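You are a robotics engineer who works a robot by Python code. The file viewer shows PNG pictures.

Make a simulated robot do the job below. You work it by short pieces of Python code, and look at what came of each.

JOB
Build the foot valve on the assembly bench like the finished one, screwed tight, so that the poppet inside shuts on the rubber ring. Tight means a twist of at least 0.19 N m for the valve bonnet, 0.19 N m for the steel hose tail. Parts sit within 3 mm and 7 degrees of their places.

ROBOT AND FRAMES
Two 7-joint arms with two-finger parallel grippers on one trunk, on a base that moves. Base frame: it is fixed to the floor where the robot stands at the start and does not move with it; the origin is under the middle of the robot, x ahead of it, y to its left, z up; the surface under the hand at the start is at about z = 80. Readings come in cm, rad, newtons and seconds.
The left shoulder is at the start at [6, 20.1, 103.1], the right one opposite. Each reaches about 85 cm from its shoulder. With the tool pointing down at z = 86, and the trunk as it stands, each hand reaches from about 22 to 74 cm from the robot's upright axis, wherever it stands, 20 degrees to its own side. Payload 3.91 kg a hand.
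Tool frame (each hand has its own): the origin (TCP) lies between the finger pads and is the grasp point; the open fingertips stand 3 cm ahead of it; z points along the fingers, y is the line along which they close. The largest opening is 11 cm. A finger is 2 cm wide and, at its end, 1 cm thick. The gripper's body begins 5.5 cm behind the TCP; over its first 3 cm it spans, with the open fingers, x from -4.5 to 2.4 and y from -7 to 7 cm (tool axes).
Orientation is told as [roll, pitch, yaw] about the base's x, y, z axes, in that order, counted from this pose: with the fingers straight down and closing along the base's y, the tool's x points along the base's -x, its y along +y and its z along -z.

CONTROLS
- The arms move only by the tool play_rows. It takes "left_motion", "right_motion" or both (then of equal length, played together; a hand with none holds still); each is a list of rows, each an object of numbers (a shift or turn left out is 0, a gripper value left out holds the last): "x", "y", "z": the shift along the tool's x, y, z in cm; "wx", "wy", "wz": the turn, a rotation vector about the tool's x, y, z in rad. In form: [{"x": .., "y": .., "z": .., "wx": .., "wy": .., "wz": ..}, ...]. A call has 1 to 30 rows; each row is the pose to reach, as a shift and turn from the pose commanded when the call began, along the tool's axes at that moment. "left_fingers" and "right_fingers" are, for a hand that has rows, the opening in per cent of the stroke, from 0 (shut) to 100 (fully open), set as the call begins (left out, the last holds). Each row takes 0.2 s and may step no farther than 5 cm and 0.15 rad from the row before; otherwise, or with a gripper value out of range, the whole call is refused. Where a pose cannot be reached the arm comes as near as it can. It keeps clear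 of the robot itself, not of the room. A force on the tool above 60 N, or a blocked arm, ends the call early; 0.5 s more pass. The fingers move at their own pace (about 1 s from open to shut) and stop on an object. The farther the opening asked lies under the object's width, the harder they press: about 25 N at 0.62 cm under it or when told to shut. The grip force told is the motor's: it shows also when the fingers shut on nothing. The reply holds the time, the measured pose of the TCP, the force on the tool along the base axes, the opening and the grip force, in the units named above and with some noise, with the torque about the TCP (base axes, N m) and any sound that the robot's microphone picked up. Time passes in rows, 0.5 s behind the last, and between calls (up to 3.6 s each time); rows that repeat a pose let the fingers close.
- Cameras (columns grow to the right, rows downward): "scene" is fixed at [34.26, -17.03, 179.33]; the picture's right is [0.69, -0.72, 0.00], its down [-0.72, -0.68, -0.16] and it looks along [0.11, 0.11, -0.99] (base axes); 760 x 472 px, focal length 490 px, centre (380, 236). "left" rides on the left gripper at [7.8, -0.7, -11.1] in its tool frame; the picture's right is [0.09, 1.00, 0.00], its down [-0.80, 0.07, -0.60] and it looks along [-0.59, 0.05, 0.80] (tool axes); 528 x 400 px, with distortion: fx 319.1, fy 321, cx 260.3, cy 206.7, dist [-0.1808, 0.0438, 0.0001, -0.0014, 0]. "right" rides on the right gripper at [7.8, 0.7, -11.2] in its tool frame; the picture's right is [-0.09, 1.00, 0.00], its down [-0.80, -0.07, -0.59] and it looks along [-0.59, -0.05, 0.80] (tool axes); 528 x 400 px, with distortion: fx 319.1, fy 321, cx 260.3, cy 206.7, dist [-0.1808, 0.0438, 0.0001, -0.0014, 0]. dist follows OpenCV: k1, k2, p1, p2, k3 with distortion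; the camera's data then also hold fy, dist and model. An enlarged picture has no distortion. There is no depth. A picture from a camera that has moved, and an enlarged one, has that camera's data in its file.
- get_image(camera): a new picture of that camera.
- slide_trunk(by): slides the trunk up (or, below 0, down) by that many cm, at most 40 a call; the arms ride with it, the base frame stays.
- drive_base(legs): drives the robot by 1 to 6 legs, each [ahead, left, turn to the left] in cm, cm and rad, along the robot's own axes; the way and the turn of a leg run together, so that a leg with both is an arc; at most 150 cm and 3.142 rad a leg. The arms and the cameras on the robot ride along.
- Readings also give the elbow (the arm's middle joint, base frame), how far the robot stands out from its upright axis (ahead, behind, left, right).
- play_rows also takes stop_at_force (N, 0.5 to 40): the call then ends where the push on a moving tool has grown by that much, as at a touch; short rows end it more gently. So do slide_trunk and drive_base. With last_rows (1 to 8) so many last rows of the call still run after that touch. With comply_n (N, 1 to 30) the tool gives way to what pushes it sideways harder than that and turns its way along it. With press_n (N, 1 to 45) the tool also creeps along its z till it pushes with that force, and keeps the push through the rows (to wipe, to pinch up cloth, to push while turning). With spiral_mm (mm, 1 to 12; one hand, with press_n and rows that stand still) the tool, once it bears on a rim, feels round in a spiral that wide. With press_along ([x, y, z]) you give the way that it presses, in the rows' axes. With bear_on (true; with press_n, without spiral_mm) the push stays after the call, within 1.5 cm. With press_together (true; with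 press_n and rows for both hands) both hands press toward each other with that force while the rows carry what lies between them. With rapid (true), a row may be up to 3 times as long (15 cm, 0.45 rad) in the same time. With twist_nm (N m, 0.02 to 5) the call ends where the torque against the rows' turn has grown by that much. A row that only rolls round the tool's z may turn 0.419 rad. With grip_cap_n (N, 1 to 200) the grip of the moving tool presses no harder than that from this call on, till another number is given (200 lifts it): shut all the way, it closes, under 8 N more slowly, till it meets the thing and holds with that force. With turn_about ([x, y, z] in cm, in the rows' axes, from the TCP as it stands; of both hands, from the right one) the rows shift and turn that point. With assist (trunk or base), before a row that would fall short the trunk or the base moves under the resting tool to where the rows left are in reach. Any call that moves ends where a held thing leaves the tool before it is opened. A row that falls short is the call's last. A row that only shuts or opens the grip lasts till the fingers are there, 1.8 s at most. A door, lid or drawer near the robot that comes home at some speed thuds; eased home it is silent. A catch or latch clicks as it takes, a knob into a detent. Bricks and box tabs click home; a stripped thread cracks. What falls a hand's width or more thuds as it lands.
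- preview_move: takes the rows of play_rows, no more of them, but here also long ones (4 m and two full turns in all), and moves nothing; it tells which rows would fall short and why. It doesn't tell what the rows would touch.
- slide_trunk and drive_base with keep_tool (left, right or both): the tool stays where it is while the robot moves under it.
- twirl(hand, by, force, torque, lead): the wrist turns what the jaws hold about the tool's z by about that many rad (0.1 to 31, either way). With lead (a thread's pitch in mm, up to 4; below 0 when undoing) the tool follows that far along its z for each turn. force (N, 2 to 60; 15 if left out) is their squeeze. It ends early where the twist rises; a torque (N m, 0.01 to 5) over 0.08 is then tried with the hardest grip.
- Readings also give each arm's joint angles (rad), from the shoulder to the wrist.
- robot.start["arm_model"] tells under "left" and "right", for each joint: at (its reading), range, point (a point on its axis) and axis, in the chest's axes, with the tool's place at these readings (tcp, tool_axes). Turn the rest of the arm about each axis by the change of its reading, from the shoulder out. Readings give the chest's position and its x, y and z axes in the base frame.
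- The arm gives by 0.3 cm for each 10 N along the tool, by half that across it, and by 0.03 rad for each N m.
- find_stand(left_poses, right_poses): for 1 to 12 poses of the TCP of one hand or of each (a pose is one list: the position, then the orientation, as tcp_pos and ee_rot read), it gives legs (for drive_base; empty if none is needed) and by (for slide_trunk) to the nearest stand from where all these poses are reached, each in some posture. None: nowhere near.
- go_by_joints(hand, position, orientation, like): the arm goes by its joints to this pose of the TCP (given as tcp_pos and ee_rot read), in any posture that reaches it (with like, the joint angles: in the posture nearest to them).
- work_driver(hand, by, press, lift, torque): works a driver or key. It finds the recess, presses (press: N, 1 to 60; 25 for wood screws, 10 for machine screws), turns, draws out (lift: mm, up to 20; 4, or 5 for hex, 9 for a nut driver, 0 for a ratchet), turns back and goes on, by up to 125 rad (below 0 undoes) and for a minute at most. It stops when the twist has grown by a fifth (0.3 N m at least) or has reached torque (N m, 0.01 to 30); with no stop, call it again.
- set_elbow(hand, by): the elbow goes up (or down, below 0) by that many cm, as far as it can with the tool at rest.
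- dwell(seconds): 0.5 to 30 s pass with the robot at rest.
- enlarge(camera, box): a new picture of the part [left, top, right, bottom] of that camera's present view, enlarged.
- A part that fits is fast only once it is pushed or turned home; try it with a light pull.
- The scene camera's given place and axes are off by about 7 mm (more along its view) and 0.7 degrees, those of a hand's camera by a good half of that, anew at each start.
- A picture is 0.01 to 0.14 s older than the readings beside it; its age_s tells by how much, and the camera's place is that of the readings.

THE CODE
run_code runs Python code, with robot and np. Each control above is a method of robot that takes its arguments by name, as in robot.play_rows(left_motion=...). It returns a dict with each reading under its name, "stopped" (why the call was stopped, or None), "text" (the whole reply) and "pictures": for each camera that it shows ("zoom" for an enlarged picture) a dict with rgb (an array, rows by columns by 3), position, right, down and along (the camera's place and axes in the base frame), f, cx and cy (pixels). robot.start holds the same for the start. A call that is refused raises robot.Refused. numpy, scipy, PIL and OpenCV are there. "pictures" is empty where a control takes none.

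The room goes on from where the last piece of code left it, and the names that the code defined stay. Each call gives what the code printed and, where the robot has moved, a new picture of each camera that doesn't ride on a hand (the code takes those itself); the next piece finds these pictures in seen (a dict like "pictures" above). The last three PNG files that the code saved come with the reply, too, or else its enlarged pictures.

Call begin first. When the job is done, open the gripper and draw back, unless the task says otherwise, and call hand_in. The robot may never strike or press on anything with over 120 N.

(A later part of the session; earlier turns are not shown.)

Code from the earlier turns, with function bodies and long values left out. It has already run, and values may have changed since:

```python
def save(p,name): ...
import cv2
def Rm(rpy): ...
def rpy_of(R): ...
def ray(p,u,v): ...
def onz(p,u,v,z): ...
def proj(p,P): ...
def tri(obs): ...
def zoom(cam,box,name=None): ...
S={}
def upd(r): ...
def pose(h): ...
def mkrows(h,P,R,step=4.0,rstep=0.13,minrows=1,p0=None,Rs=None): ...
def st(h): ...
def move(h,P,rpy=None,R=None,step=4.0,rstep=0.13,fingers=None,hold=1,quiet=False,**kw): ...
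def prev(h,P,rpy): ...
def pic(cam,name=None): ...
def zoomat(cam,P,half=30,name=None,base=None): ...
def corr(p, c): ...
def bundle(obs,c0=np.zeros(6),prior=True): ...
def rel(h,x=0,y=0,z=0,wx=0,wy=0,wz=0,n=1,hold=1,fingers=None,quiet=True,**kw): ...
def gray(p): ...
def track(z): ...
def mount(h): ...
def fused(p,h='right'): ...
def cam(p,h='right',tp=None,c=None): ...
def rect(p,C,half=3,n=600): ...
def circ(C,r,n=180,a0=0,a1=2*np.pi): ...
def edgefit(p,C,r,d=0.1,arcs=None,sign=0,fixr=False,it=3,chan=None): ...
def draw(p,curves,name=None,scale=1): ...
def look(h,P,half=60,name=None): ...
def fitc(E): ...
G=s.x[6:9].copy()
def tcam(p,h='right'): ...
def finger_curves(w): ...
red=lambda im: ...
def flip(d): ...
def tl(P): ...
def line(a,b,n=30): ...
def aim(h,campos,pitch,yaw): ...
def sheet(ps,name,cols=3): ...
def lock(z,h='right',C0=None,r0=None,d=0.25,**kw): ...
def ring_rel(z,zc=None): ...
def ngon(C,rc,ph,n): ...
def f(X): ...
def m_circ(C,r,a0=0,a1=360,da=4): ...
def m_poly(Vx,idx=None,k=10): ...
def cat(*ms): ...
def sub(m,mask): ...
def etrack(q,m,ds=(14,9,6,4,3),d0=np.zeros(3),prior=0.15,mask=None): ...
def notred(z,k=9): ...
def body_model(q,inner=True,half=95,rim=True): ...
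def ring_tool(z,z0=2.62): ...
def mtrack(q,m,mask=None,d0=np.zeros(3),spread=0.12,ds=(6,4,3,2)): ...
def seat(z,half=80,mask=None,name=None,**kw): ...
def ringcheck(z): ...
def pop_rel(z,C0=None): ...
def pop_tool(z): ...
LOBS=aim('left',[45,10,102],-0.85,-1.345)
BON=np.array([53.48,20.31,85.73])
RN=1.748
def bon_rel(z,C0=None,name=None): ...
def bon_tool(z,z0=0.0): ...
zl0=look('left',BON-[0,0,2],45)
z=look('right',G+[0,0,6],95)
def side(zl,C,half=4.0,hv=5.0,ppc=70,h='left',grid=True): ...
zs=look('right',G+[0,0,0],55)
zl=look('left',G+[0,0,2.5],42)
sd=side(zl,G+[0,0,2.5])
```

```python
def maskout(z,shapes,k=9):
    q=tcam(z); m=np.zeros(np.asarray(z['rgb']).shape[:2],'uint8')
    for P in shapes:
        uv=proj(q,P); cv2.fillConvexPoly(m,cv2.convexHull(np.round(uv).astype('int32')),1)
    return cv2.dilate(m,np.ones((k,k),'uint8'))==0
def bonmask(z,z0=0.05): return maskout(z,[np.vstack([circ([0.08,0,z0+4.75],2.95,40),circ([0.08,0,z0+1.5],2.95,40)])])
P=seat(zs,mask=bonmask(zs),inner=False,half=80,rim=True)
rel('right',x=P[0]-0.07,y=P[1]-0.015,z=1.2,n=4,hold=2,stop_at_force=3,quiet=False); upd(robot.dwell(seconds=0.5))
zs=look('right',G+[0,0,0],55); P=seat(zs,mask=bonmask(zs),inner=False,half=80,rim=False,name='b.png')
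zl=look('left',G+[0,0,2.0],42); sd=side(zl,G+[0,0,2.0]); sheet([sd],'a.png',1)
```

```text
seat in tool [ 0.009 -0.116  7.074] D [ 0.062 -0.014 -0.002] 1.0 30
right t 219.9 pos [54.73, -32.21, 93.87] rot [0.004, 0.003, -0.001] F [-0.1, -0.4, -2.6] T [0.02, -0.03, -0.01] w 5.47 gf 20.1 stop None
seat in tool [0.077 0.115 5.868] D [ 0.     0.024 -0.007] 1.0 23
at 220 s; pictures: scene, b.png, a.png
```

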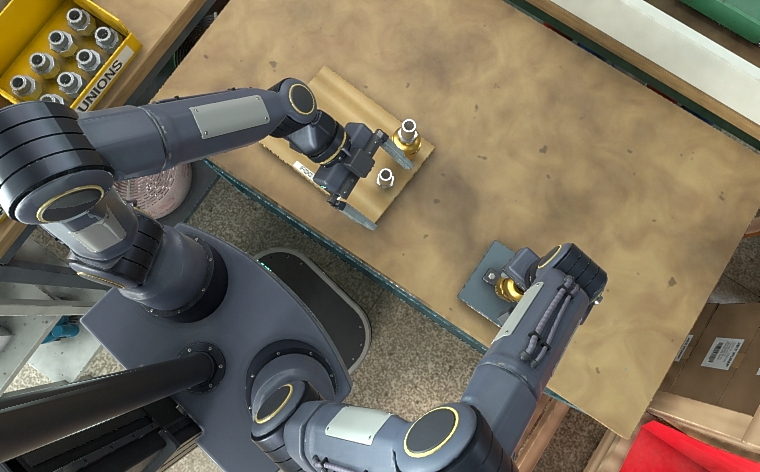

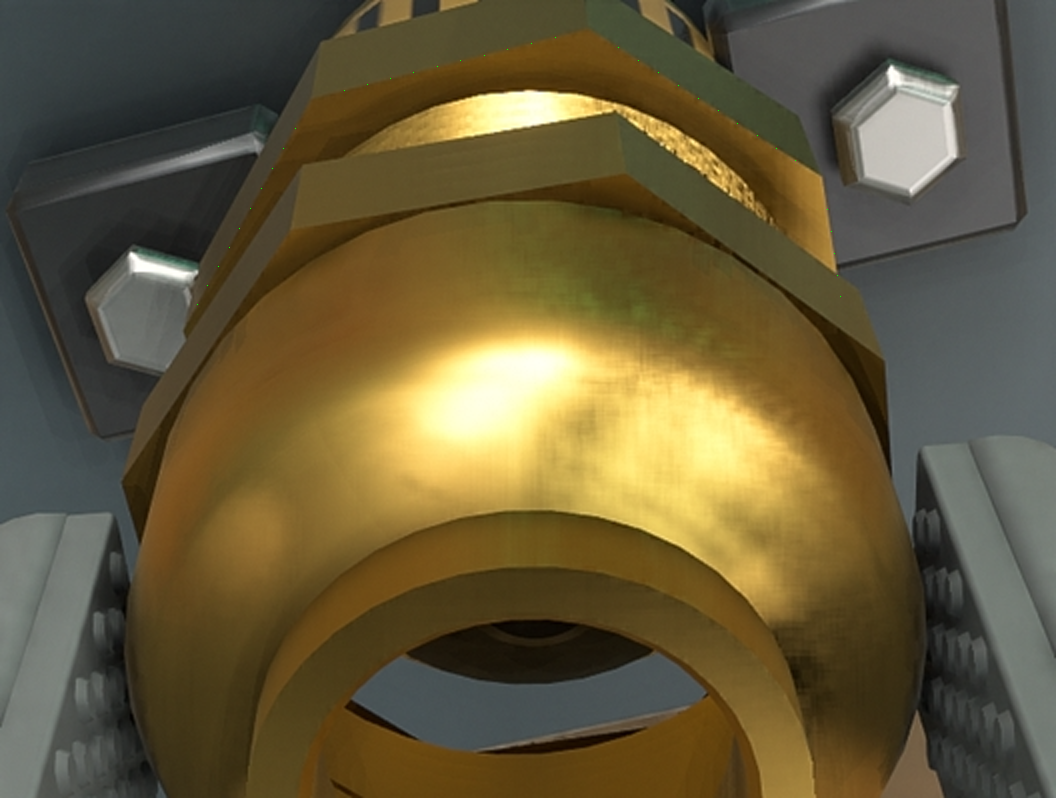

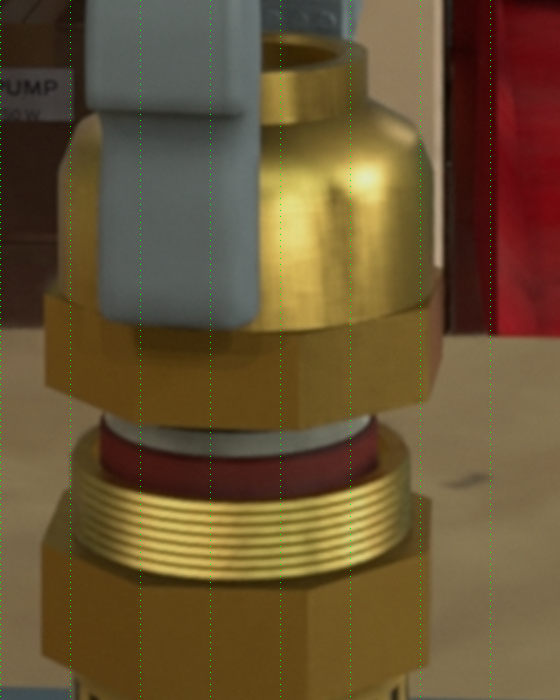

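```python
rel('right',y=0.07,hold=2)
rel('right',z=1.3,n=13,hold=0,stop_at_force=4,quiet=False); r=upd(robot.dwell(seconds=0.6)); st('right'); print(r['right_mean force'])
zs=look('right',G+[0,0,0],55); P=seat(zs,mask=bonmask(zs),inner=False,half=80,rim=False)
z=look('right',G+[0,0,4],85); print(bon_tool(z))
zl=look('left',G+[0,0,2.0],42); sd=side(zl,G+[0,0,1.5]); sheet([sd,zs],'a.png',2)
```

```text
right t 224.0 pos [54.78, -32.08, 92.62] rot [0.004, -0.001, -0.001] F [0.0, 0.3, -2.3] T [-0.01, -0.07, -0.01] w 5.47 gf 19.6 stop None
right t 224.6 pos [54.78, -32.08, 92.62] rot [0.004, -0.001, -0.001] F [1.1, 0.6, -1.4] T [-0.01, -0.09, 0.01] w 5.47 gf 19.5 stop None
[1.17, 0.43, -2.02]
numpy/_core/fromnumeric.py:3860: RuntimeWarning: Mean of empty slice.
  return _methods._mean(a, axis=axis, dtype=dtype,
numpy/_core/_methods.py:144: RuntimeWarning: invalid value encountered in scalar divide
  ret = ret.dtype.type(ret / rcount)
seat in tool [ 0.273 -0.189  4.607] D [-0.159 -0.203  0.012] 0.87 15
(array([0.088, 0.017, 0.043]), 0.9666666666666667)
at 225 s; pictures: scene, a.png
```

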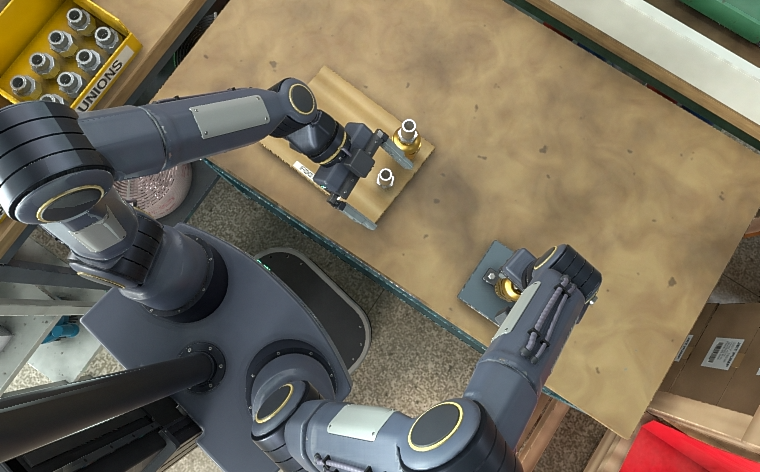

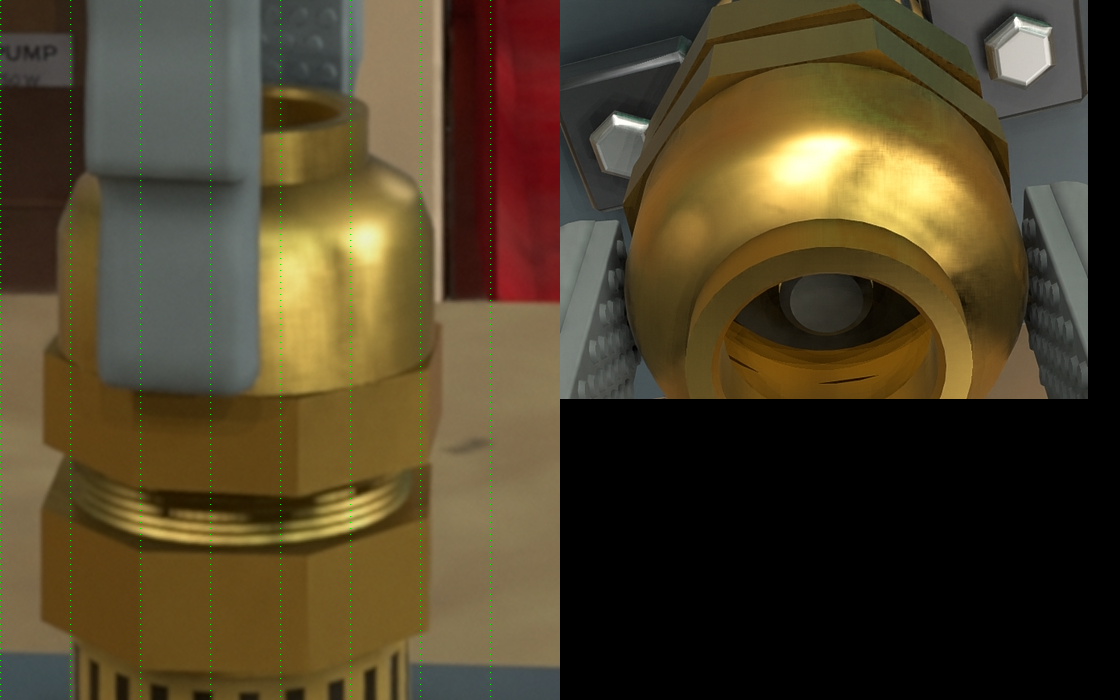

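```python
rel('right',x=-0.03,z=0.7,n=10,hold=0,stop_at_force=4,quiet=False); r=upd(robot.dwell(seconds=0.6)); st('right'); print(r['right_mean force'],r['right_joint angles'])
z=look('right',G+[0,0,4],85); print(bon_tool(z))
zl=look('left',G+[0,0,2.0],42); sd=side(zl,G+[0,0,1.5]); sheet([sd,z],'a.png',2)
```

```text
right t 226.0 pos [54.87, -32.05, 92.28] rot [0.004, 0.001, -0.001] F [2.0, 1.8, -3.6] T [-0.01, 0.02, 0.02] w 5.49 gf 19.3 stop stopped in row 5 (right hand): the force on the tool changed by as much as was asked; the commanded pose now lies on the row's line, as far along as the tool got
right t 226.6 pos [54.87, -32.05, 92.28] rot [0.004, 0.001, -0.001] F [2.5, 1.1, -3.4] T [-0.04, 0.01, -0.05] w 5.49 gf 19.4 stop None
[2.12, 2.13, -3.23] [0.108, 0.489, -0.105, 1.641, -0.354, 0.972, -0.003]
(array([0.045, 0.027, 0.09 ]), 0.9555555555555556)
at 227 s; pictures: scene, a.png
```

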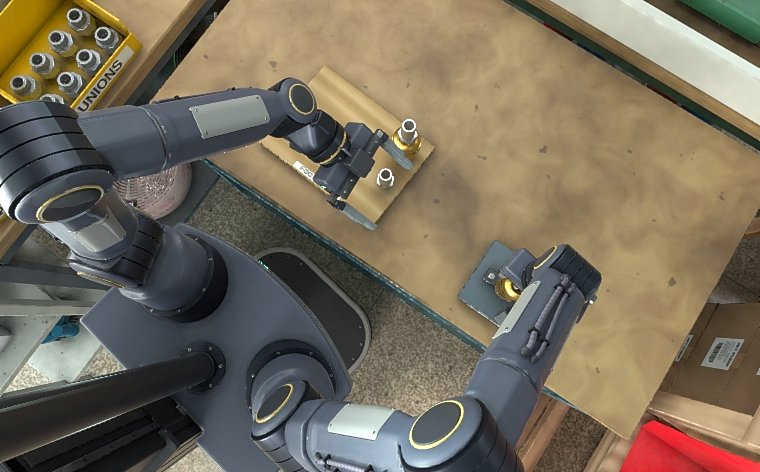

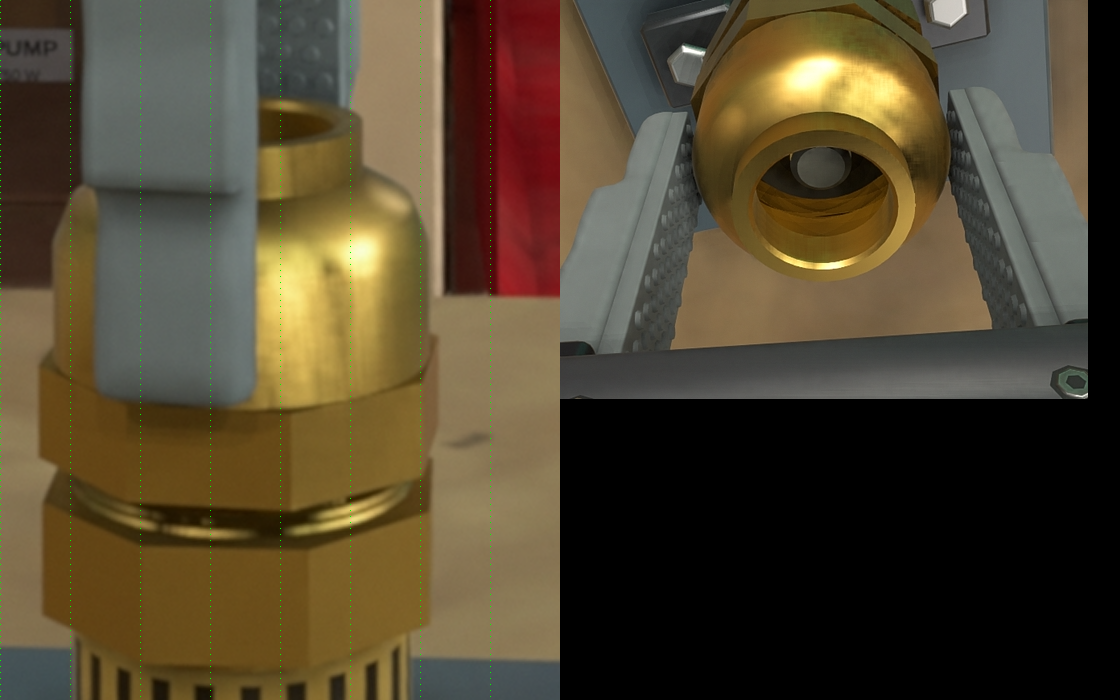

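```python
rel('right',x=-0.03,y=0.03,z=0.04,hold=2); r=upd(robot.dwell(seconds=0.6)); print(r['right_mean force'])
for k in range(2):
    rel('right',wz=1.0,z=0.15/6.283,n=8,hold=2,twist_nm=0.12,quiet=False); r=upd(robot.dwell(seconds=0.6)); print(r['right_mean force'],r['right_wrist_torque'])
    if 'twist' in str(S['text']): print(S['text'])
z=look('right',G+[0,0,4],85); print(bon_tool(z))
zl=look('left',G+[0,0,2.0],42); sd=side(zl,G+[0,0,1.5]); sheet([sd,z],'a.png',2)
```

```text
[2.23, -1.52, -0.14]
right t 230.0 pos [54.64, -32.01, 92.26] rot [0.003, 0.002, -1.004] F [-1.4, -4.4, 0.2] T [0.03, -0.07, 0.04] w 5.49 gf 19.3 stop None
[-1.18, -3.89, 1.0] [-0.03, -0.06, 0.05]
right t 232.9 pos [54.6, -32.02, 92.29] rot [-0.001, -0.004, -2.004] F [-4.6, -3.0, -1.5] T [-0.1, -0.08, 0.06] w 5.49 gf 19.6 stop None
[-3.59, -2.85, -2.02] [-0.1, -0.1, 0.08]
(array([0.014, 0.018, 0.109]), 0.9555555555555556)
at 233 s; pictures: scene, a.png
```

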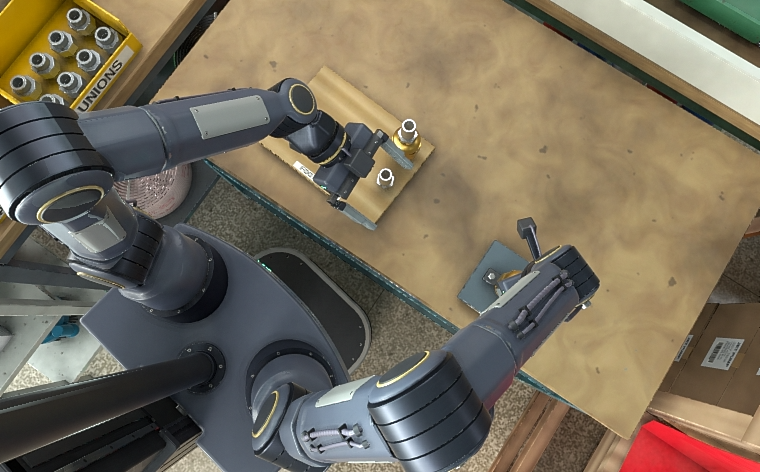

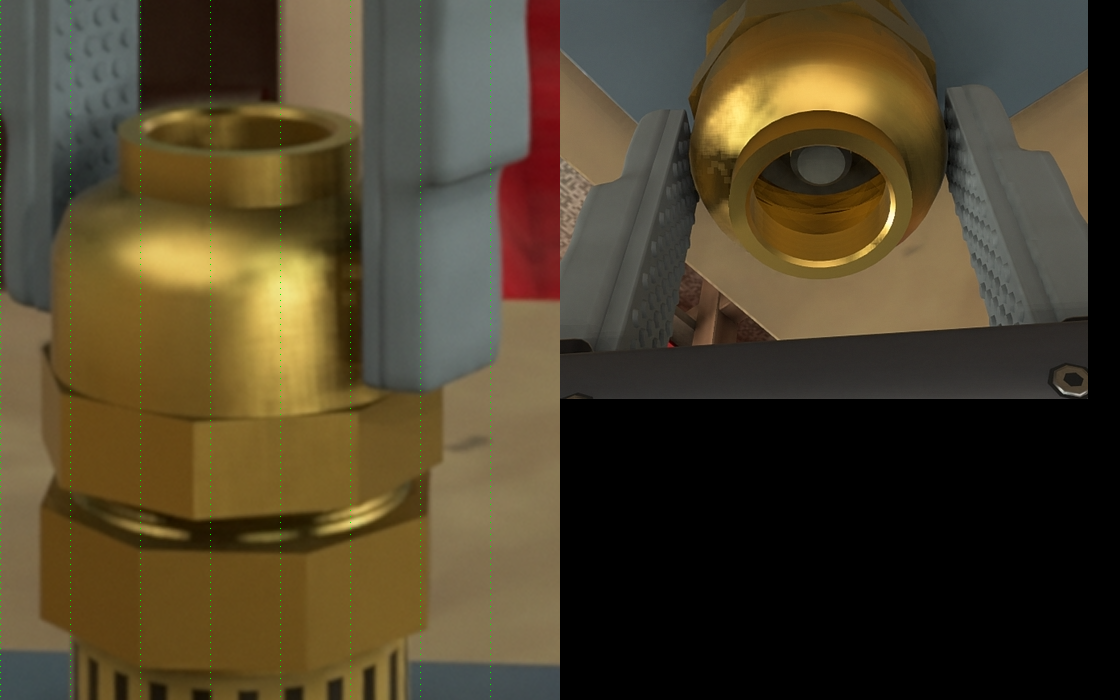

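```python
rel('right',hold=4,fingers=60,quiet=False)
rel('right',wz=-2.0,n=8,hold=2,quiet=False); upd(robot.dwell(seconds=0.5))
z=look('right',G+[0,0,4],85); print(bon_tool(z))
zl=look('left',G+[0,0,2.0],42); sd=side(zl,G+[0,0,1.5]); SD0=sd; sheet([sd,z],'a.png',2)
```

```text
right t 235.2 pos [54.61, -32.01, 92.3] rot [-0.003, -0.004, -2.004] F [0.0, -0.2, -0.1] T [-0.02, 0.0, -0.01] w 6.58 gf 0.0 stop None
right t 237.3 pos [54.83, -32.14, 92.3] rot [0.001, -0.001, 0.001] F [-0.1, 0.2, 0.4] T [0.03, 0.05, -0.05] w 6.58 gf 0.2 stop None
(array([ 0.056, -0.007,  0.138]), 0.9777777777777777)
at 238 s; pictures: scene, a.png
```

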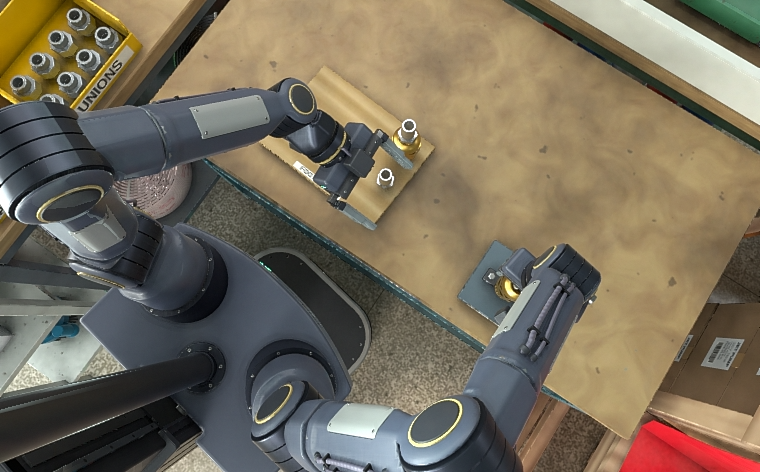

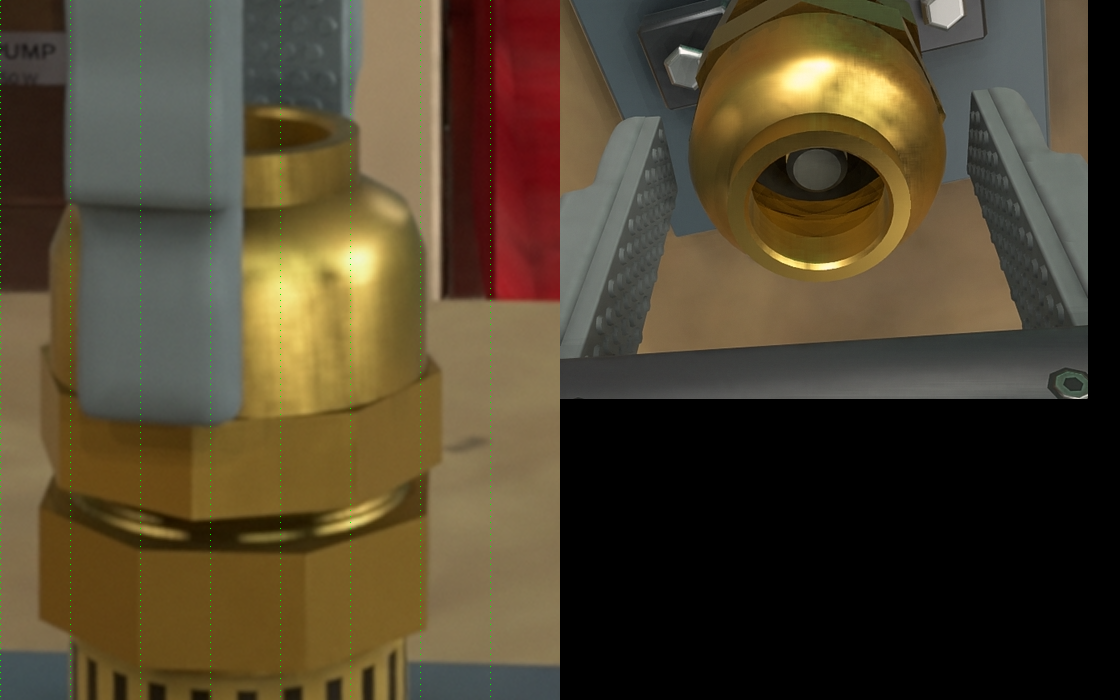

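```python
rel('right',x=0.04,z=0.05,hold=1)
r=upd(robot.twirl(hand='right',by=6.28,force=15,torque=0.22,lead=2.0)); print(r['text'])
z=look('right',G+[0,0,4],85); print(bon_tool(z))
zl=look('left',G+[0,0,2.0],42); sd=side(zl,G+[0,0,1.5]); sheet([sd,z],'a.png',2)
```

```text
clock: 256.6
left_tcp_pos: [48.72, -2.92, 100.9]
left_ee_rot: [0.011, -0.853, -1.358]
left_contact_force: [0.3, 0.3, -0.2]
left_mean force: [0.06, -0.21, 0.14]
left_wrist_torque: [0.01, -0.01, 0.02]
left_width: 11.0
left_gripper_force: 0.0
left_joint angles: [-1.042, 0.564, -0.888, 2.009, 1.274, 0.876, -2.026]
left_elbow: [21.97, 15.46, 135.21]
right_tcp_pos: [54.62, -32.07, 92.06]
right_ee_rot: [-0.008, 0.0, 3.139]
right_contact_force: [-0.1, 0.0, 0.0]
right_mean force: [0.29, 0.17, -0.22]
right_wrist_torque: [-0.01, 0.05, 0.01]
right_width: 6.95
right_gripper_force: 0.1
right_joint angles: [-0.49, 0.712, -1.023, 1.649, 0.335, 0.956, 2.602]
right_elbow: [32.42, -19.01, 130.76]
trunk travel left (down, up): [-47.5, 11.5]
robot x, y, heading: [7.21, -0.05, 0.002]
stands out: [57.9, 28.7, 29.6, 37.8]
chest position: [7.17, -0.03, 102.98]
chest axes: [[1.0, 0.0007, -0.0018], [-0.0007, 1.0, 0.0005], [0.0018, -0.0005, 1.0]]
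fingers rolled: 6.283
strokes: 3
(array([-0.008, -0.038,  0.071]), 1.0)
at 257 s; pictures: scene, a.png
```

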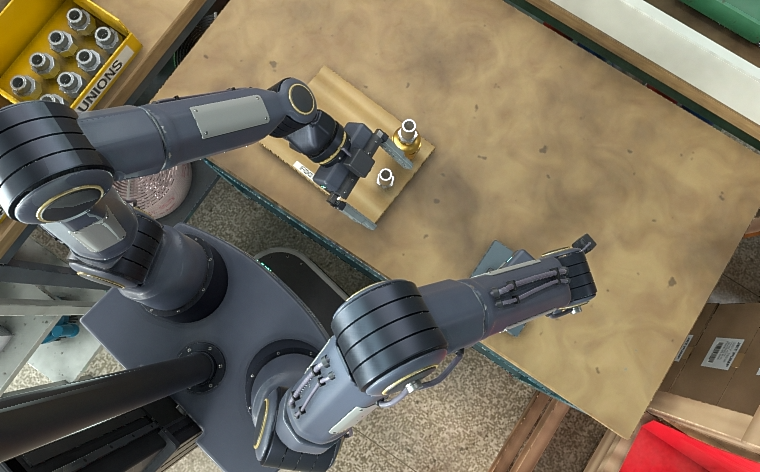

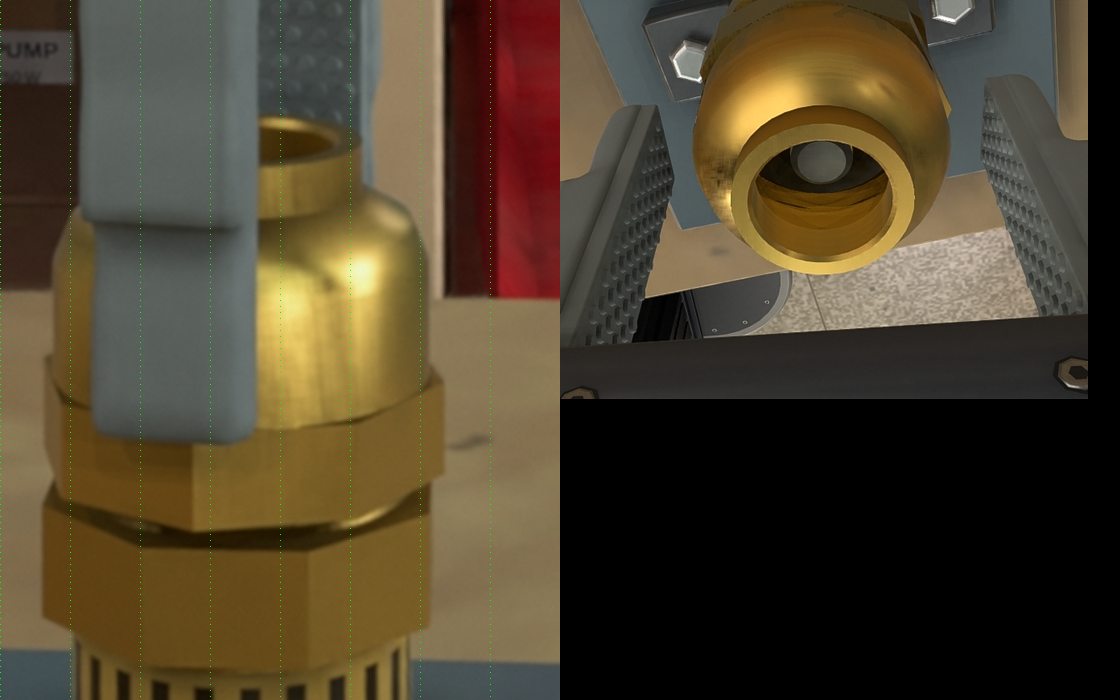

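```python
rel('right',wz=-3.14,n=10,hold=2,quiet=False)
z=look('right',G+[0,0,4],85); P,ok=bon_tool(z); print(P,ok)
rel('right',x=0.7*(P[0]-0.02),y=0.7*(P[1]-0.01),hold=1)
r=upd(robot.twirl(hand='right',by=14,force=15,torque=0.3,lead=1.6)); print('\n'.join(l for l in r['text'].split('\n') if not l.startswith('left')))
z=look('right',G+[0,0,4],85); print(bon_tool(z))
zl=look('left',G+[0,0,2.0],42); sd=side(zl,G+[0,0,1.5]); sheet([sd,z],'a.png',2)
```

```text
right t 259.1 pos [54.66, -31.94, 92.07] rot [0.008, 0.002, -0.002] F [-0.4, 0.5, 0.0] T [-0.01, 0.0, -0.01] w 6.95 gf 0.0 stop None
[-0.062  0.076  0.055] 0.9666666666666667
clock: 304.4
right_tcp_pos: [54.84, -32.02, 91.85]
right_ee_rot: [0.001, 0.019, -0.204]
right_contact_force: [-0.4, -0.2, 0.5]
right_mean force: [-0.4, -0.09, -0.13]
right_wrist_torque: [-0.01, 0.0, 0.0]
right_width: 6.95
right_gripper_force: 0.0
right_joint angles: [-0.03, 0.524, -0.304, 1.63, -0.232, 0.96, 0.108]
right_elbow: [29.85, -29.45, 130.61]
trunk travel left (down, up): [-47.5, 11.5]
robot x, y, heading: [7.21, -0.05, 0.002]
stands out: [52.8, 28.7, 29.6, 38.1]
chest position: [7.17, -0.05, 102.98]
chest axes: [[1.0, 0.0007, -0.0018], [-0.0007, 1.0, 0.0007], [0.0018, -0.0007, 1.0]]
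fingers rolled: 10.42
strokes: 6
stopped: the twist at the wrist rose to the torque asked for
(array([ 0.058, -0.   , -0.012]), 0.9222222222222223)
at 304 s; pictures: scene, a.png
```

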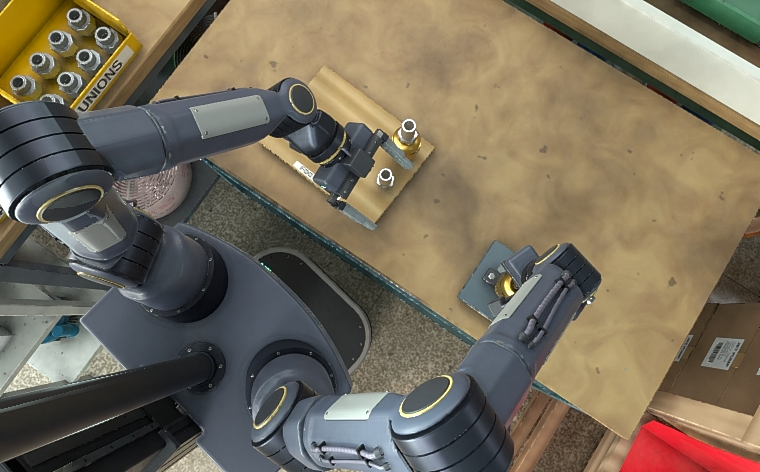

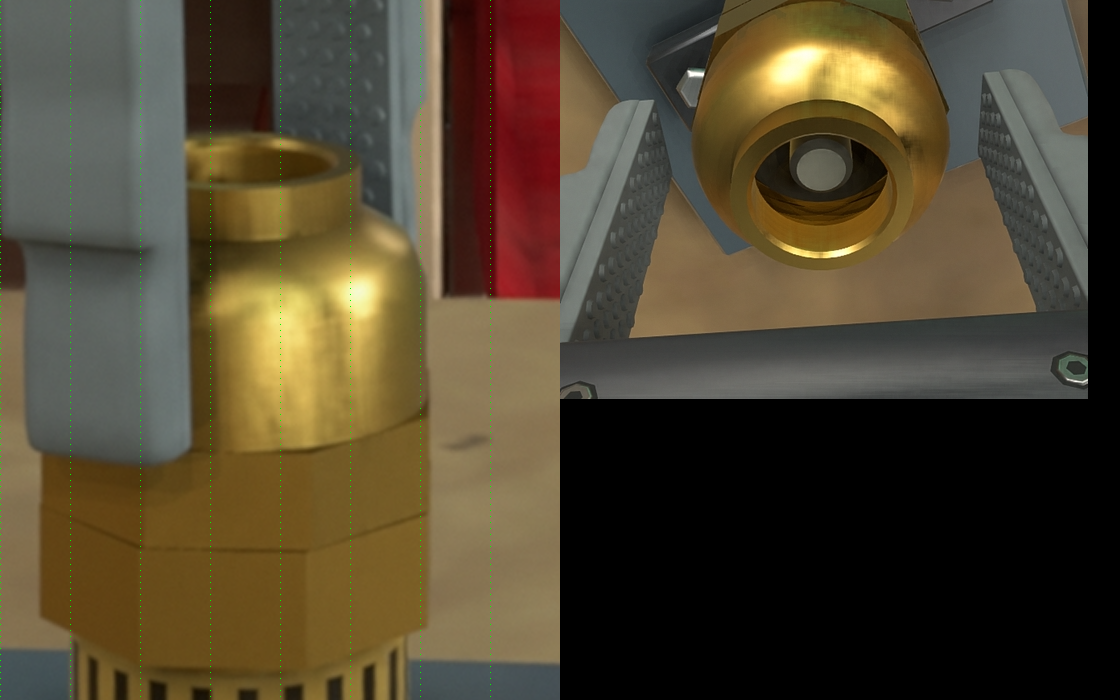

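```python
t,R=pose('right'); move('right',t,[0,0,-0.2],hold=2); upd(robot.dwell(seconds=0.5))
z=look('right',G+[0,0,4],85); P,ok=bon_tool(z); print(P,ok)
rel('right',x=0.8*(P[0]-0.02),y=0.8*(P[1]-0.01),hold=1)
def tq(h='right',n=4):
    T=[];F=[]
    for i in range(n):
        r=upd(robot.dwell(seconds=0.5)); T.append(r[h+'_wrist_torque']); F.append(r[h+'_mean force'])
    return np.mean(T,0),np.mean(F,0)
print('open',tq())
rel('right',hold=7,fingers=0,grip_cap_n=35,quiet=False); print('shut',tq())
REF=look('left',G+[0,0,0.3],24)
for k in range(12):
    rel('right',wz=0.015,hold=1,twist_nm=0.2); T,F=tq(n=3); print(k,S['right_ee_rot'][2],T,F)
    if T[2]>0.31: break
zl=look('left',G+[0,0,0.3],24); sheet([flip(REF),flip(zl)],'a.png',2)
```

```text
right t 305.1 pos [54.63, -32.08, 91.78] rot [-0.002, 0.002, -0.195] F [0.2, 0.4, -0.1] T [0.01, 0.0, 0.0] w 6.95 gf 0.1 stop None
[-0.087  0.061  0.079] 0.9555555555555556
open (array([-0.015, -0.028,  0.015]), array([0.198, 0.032, 0.085]))
right t 310.6 pos [54.64, -32.05, 91.73] rot [-0.001, 0.005, -0.197] F [-2.3, -0.9, -0.7] T [-0.03, -0.04, -0.03] w 5.42 gf 24.8 stop None
shut (array([-0.028, -0.03 ,  0.018]), array([-1.605, -0.35 ,  0.052]))
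right t 313.4 pos [54.65, -32.05, 91.73] rot [-0.002, 0.006, -0.201] F [-1.3, 0.1, -0.1] T [-0.01, -0.04, -0.15] w 5.42 gf 24.9 stop stopped in row 2 (right hand): the torque grew by the amount asked; the commanded pose is now the measured one
0 -0.201 [-0.007 -0.01  -0.097] [-1.487 -0.273 -0.067]
right t 315.8 pos [54.65, -32.05, 91.73] rot [-0.002, 0.006, -0.201] F [-1.1, 0.0, 0.1] T [-0.06, -0.04, 0.06] w 5.42 gf 25.2 stop stopped in row 2 (right hand): the torque grew by the amount asked; the commanded pose is now the measured one
1 -0.201 [-0.02  -0.03   0.023] [-1.64  -0.463  0.003]
right t 318.1 pos [54.65, -32.05, 91.73] rot [-0.001, 0.004, -0.206] F [-2.2, -1.2, 0.4] T [-0.01, -0.04, -0.12] w 5.42 gf 24.6 stop stopped in row 2 (right hand): the torque grew by the amount asked; the commanded pose is now the measured one
2 -0.204 [-0.03 -0.01 -0.13] [-1.753 -0.147 -0.02 ]
right t 320.5 pos [54.65, -32.05, 91.73] rot [-0.002, 0.005, -0.207] F [-1.7, -0.3, 0.6] T [-0.04, 0.02, 0.05] w 5.42 gf 24.5 stop stopped in row 2 (right hand): the torque grew by the amount asked; the commanded pose is now the measured one
3 -0.204 [-0.053 -0.013 -0.007] [-1.723 -0.413  0.197]
right t 322.8 pos [54.65, -32.05, 91.73] rot [-0.004, 0.005, -0.209] F [-2.4, 0.9, 0.0] T [-0.07, -0.07, -0.13] w 5.42 gf 24.9 stop stopped in row 2 (right hand): the torque grew by the amount asked; the commanded pose is now the measured one
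4 -0.21 [-0.033  0.003 -0.13 ] [-1.757 -0.29  -0.233]
right t 325.2 pos [54.65, -32.05, 91.73] rot [-0.001, 0.006, -0.21] F [-1.9, -1.1, 0.7] T [-0.04, -0.03, -0.02] w 5.42 gf 24.8 stop stopped in row 2 (right hand): the torque grew by the amount asked; the commanded pose is now the measured one
5 -0.21 [-0.06  -0.037  0.007] [-1.493 -0.27  -0.013]
right t 327.6 pos [54.65, -32.05, 91.73] rot [-0.005, 0.006, -0.215] F [-2.0, 0.8, -0.1] T [-0.03, -0.05, -0.1] w 5.42 gf 24.8 stop stopped in row 2 (right hand): the torque grew by the amount asked; the commanded pose is now the measured one
6 -0.215 [-0.017 -0.023 -0.133] [-1.36  -0.37   0.117]
right t 330.1 pos [54.65, -32.05, 91.73] rot [-0.005, 0.006, -0.215] F [-1.3, 0.7, 0.0] T [-0.04, -0.05, 0.06] w 5.42 gf 25.2 stop stopped in row 2 (right hand): the torque grew by the amount asked; the commanded pose is now the measured one
7 -0.215 [-0.013 -0.03   0.023] [-1.01   0.143  0.107]
right t 332.5 pos [54.65, -32.05, 91.73] rot [-0.003, 0.005, -0.222] F [-0.7, -0.7, 0.0] T [-0.02, 0.04, -0.11] w 5.42 gf 24.8 stop stopped in row 2 (right hand): the torque grew by the amount asked; the commanded pose is now the measured one
8 -0.222 [-0.027 -0.013 -0.123] [-0.977  0.263  0.117]
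right t 334.9 pos [54.65, -32.05, 91.73] rot [-0.004, 0.005, -0.222] F [-0.5, 0.0, -0.3] T [-0.03, -0.01, 0.0] w 5.42 gf 25.2 stop stopped in row 2 (right hand): the torque grew by the amount asked; the commanded pose is now the measured one
9 -0.222 [-0.017 -0.033  0.007] [-1.59 -0.23 -0.01]
right t 337.1 pos [54.66, -32.05, 91.72] rot [-0.007, 0.008, -0.225] F [-1.6, 0.1, 0.7] T [-0.01, -0.02, -0.11] w 5.42 gf 25.1 stop stopped in row 2 (right hand): the torque grew by the amount asked; the commanded pose is now the measured one
10 -0.225 [-0.023 -0.027 -0.127] [-1.5   -0.403 -0.16 ]
right t 339.6 pos [54.66, -32.05, 91.72] rot [-0.007, 0.008, -0.225] F [-2.1, -0.4, -0.2] T [-0.04, -0.01, -0.02] w 5.42 gf 25.4 stop stopped in row 2 (right hand): the torque grew by the amount asked; the commanded pose is now the measured one
11 -0.225 [-0.027 -0.033  0.01 ] [-1.577 -0.213  0.15 ]
at 341 s; pictures: scene, a.png
```

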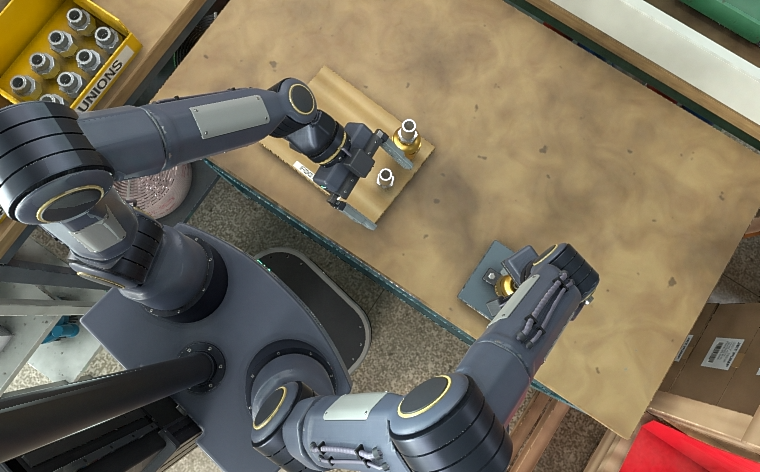

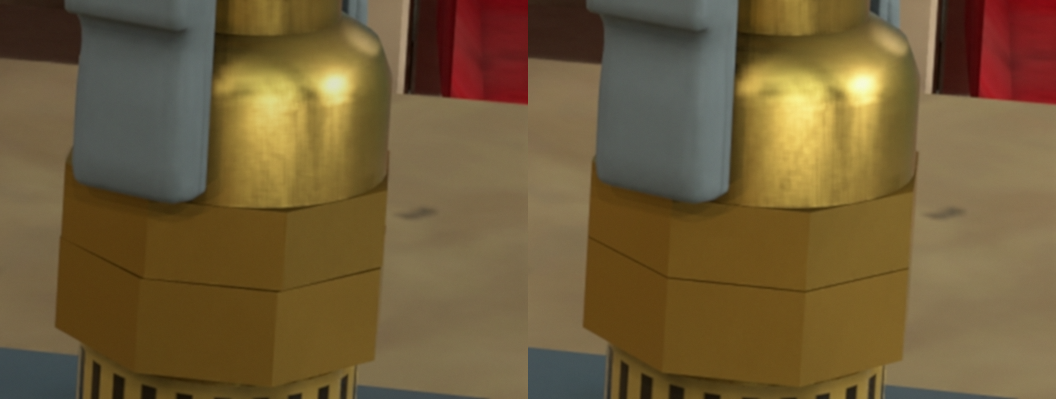

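```python
for k in range(25):
    r=rel('right',wz=0.004,hold=0); T0=r['right_wrist_torque'][2]; T,F=tq(n=2); print(k,S['right_ee_rot'][2],T0,T,F)
    if T[2]>0.33: break
zl=look('left',G+[0,0,0.3],24); sheet([flip(REF),flip(zl)],'a.png',2)
```

```text
0 -0.225 0.04 [-0.015 -0.045  0.01 ] [-1.6   -0.265 -0.15 ]
1 -0.225 0.25 [ 0.    -0.005  0.26 ] [-1.39  -0.46  -0.035]
2 -0.225 0.28 [-0.03  -0.005  0.28 ] [-1.485 -0.55  -0.16 ]
3 -0.232 0.35 [ 0.    -0.005  0.355] [-1.7  -0.47 -0.09]
at 346 s; pictures: scene, a.png
```

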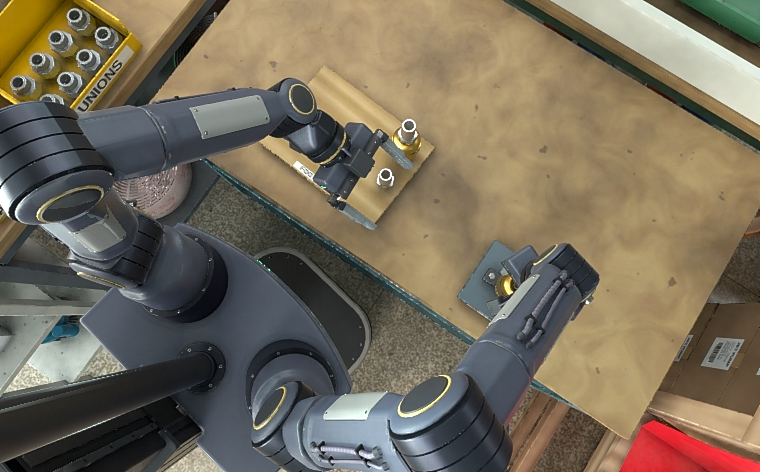

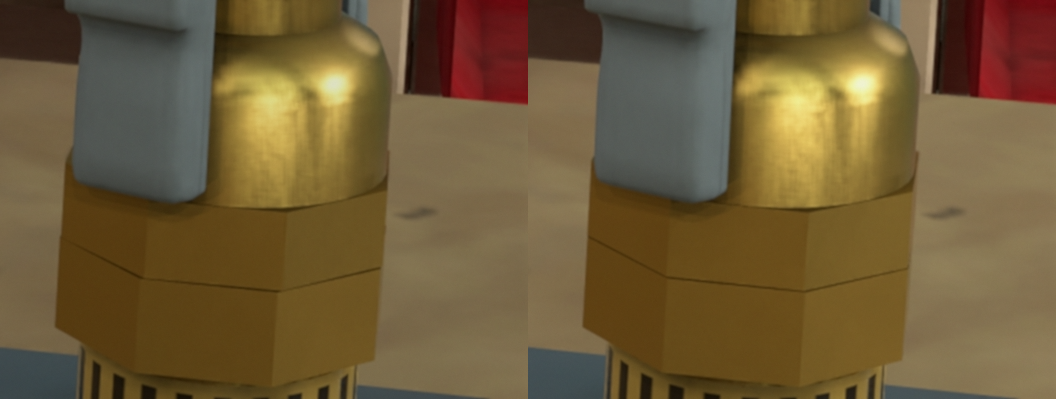

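```python
upd(robot.dwell(seconds=2)); print(tq(n=6))
rel('right',hold=5,fingers=65,quiet=False)
rel('right',z=-6,n=4,hold=2,quiet=False); upd(robot.dwell(seconds=0.5))
NECK=np.array([G[0],G[1],91.75])
z=look('right',NECK,55); P,ok,C=bon_rel(z,NECK); print(P,ok,C)
zl=look('left',G+[0,0,0.5],42); sheet([flip(zl),z],'a.png',2)
```

```text
(array([-0.045,  0.015,  0.332]), array([-1.573, -0.645,  0.118]))
right t 353.2 pos [54.78, -32.01, 91.8] rot [-0.006, 0.008, -0.243] F [-0.1, -0.5, -0.2] T [0.0, -0.01, 0.02] w 7.13 gf 0.1 stop None
right t 354.5 pos [54.85, -31.91, 97.78] rot [-0.006, 0.008, -0.243] F [-1.0, 0.4, -0.2] T [0.01, -0.02, 0.0] w 7.13 gf 0.1 stop None
[ 0.012 -0.074  6.099] 0.9111111111111111 [ 54.757 -32.006  91.654]
at 355 s; pictures: scene, a.png
```

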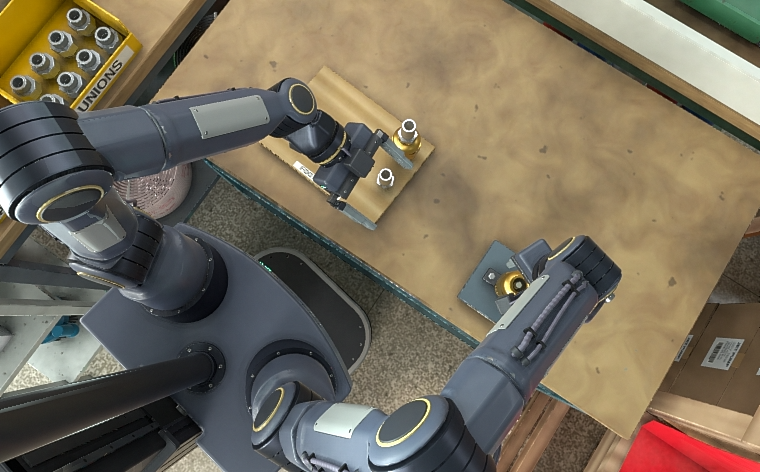

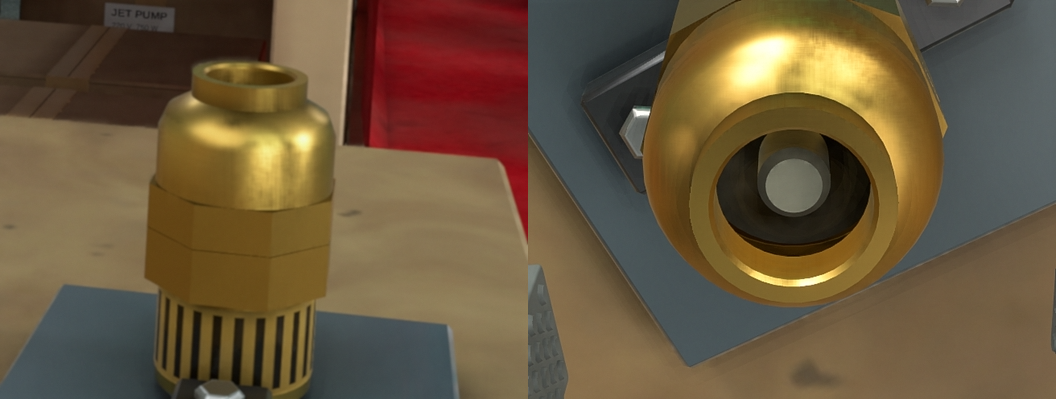

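```python
NECK=np.array([54.72,-32.01,91.7])
P,rp=aim('left',[47,33,101],-0.8,-1.36); print(P); move('left',P,rp)
TAIL=np.array([54.02,0.3,86.87])
move('right',[54,-25,103],[0,0,0.2],quiet=True,fingers=42)
move('right',[53.5,0.3,103],[0,0,0.2],quiet=True)
move('right',TAIL+[0,0,8],[0,0,0.2],step=2); upd(robot.dwell(seconds=0.5))
def tail_rel(z,C0=None):
    q=cam(z); t,R=q['tool']; C0=TAIL if C0 is None else C0
    m=cat(m_circ(C0,1.2,da=5)); D,ok,n=mtrack(q,m); return R.T@(C0+D-t),ok,C0+D
z=look('right',TAIL-[0,0,2],55); print(tail_rel(z)); TV=z
zl=look('left',[56,0.5,90],95); zl2=look('left',TAIL-[0,0,3],36); TL=zl2
sheet([flip(zl),z,flip(zl2)],'a.png',3)
sd=side(zl2,TAIL-[0,0,3],half=3,hv=4); save(sd,'b.png')
```

```text
[50.497 19.954 98.828]
left t 357.4 pos [50.51, 19.73, 98.99] rot [-0.008, -0.801, -1.353] F [0.2, 0.0, 1.0] T [0.0, -0.01, 0.0] w 11.0 gf 0.1 stop None
right t 362.4 pos [54.09, 0.48, 94.7] rot [0.002, 0.002, 0.201] F [0.1, -0.4, -0.4] T [0.0, -0.02, -0.01] w 4.65 gf 0.2 stop None
(array([-0.132, -0.172,  7.791]), 1.0, array([54.065,  0.369, 86.919]))
at 363 s; pictures: scene, a.png, b.png
```

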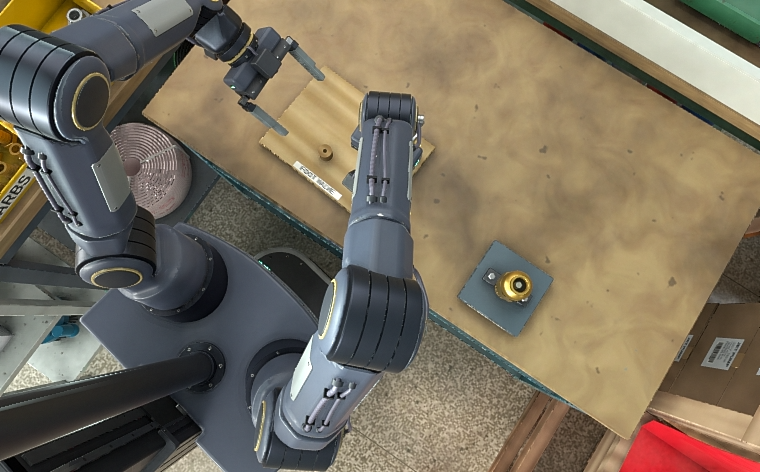

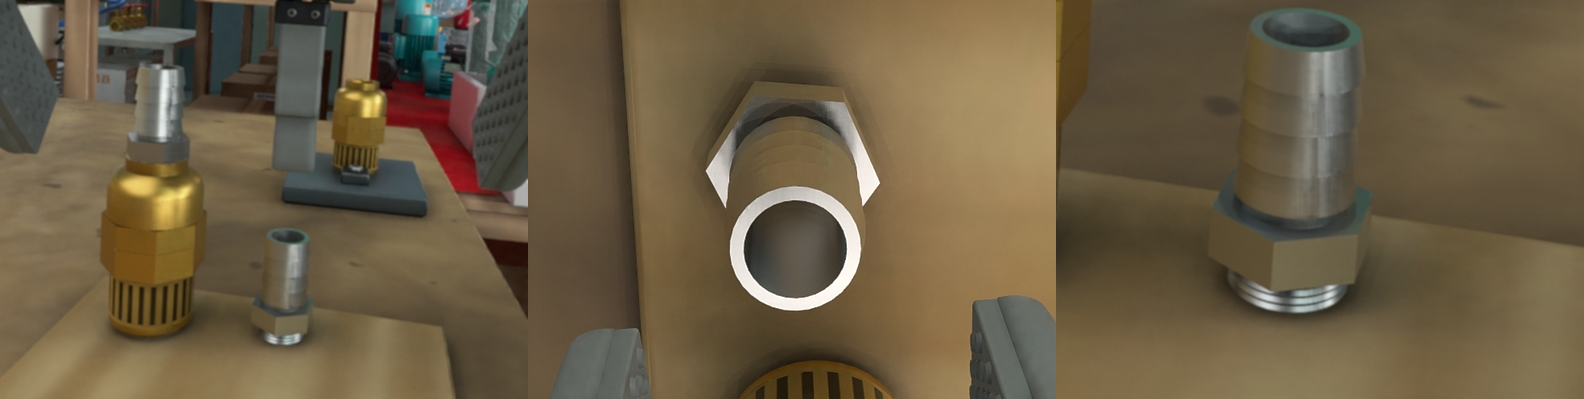

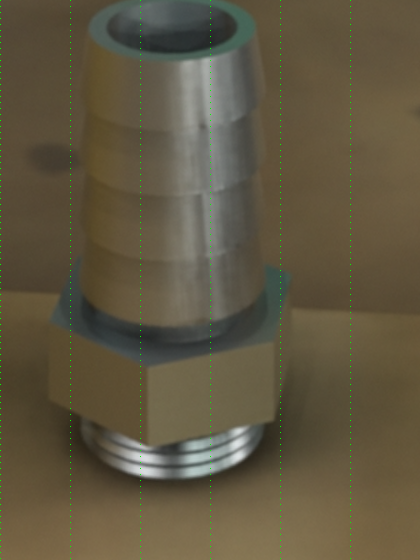

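```python
P,ok,_=tail_rel(z)
rel('right',x=P[0]-0.02,y=P[1]-0.01,z=4.8,n=5,hold=2,stop_at_force=4,quiet=False); upd(robot.dwell(seconds=0.5))
z=look('right',TAIL-[0,0,1],60); P,ok,_=tail_rel(z); print(P,ok,_)
zl0=look('left',[57,0.5,92],95)
rel('right',x=P[0]-0.02,y=P[1]-0.01,z=P[2]+0.35,n=5,hold=2,stop_at_force=4,quiet=False); upd(robot.dwell(seconds=0.5))
z=look('right',TAIL-[0,0,1],65); P,ok,_=tail_rel(z); print(P,ok,_)
zl=look('left',[57,0.5,90],95); sheet([flip(zl0),flip(zl),z],'a.png',3)
```

```text
right t 365.4 pos [54.1, 0.17, 89.82] rot [0.002, 0.002, 0.201] F [-0.4, 0.4, 0.6] T [0.02, 0.0, 0.02] w 4.65 gf 0.1 stop None
[-0.047  0.136  2.941] 1.0 [54.07   0.298 86.9  ]
right t 367.8 pos [53.98, 0.48, 86.54] rot [0.002, 0.002, 0.201] F [0.0, 0.0, 0.1] T [0.01, 0.01, 0.01] w 4.65 gf 0.1 stop None
[-0.035 -0.117 -0.275] 1.0 [54.021  0.37  86.842]
at 368 s; pictures: scene, a.png
```

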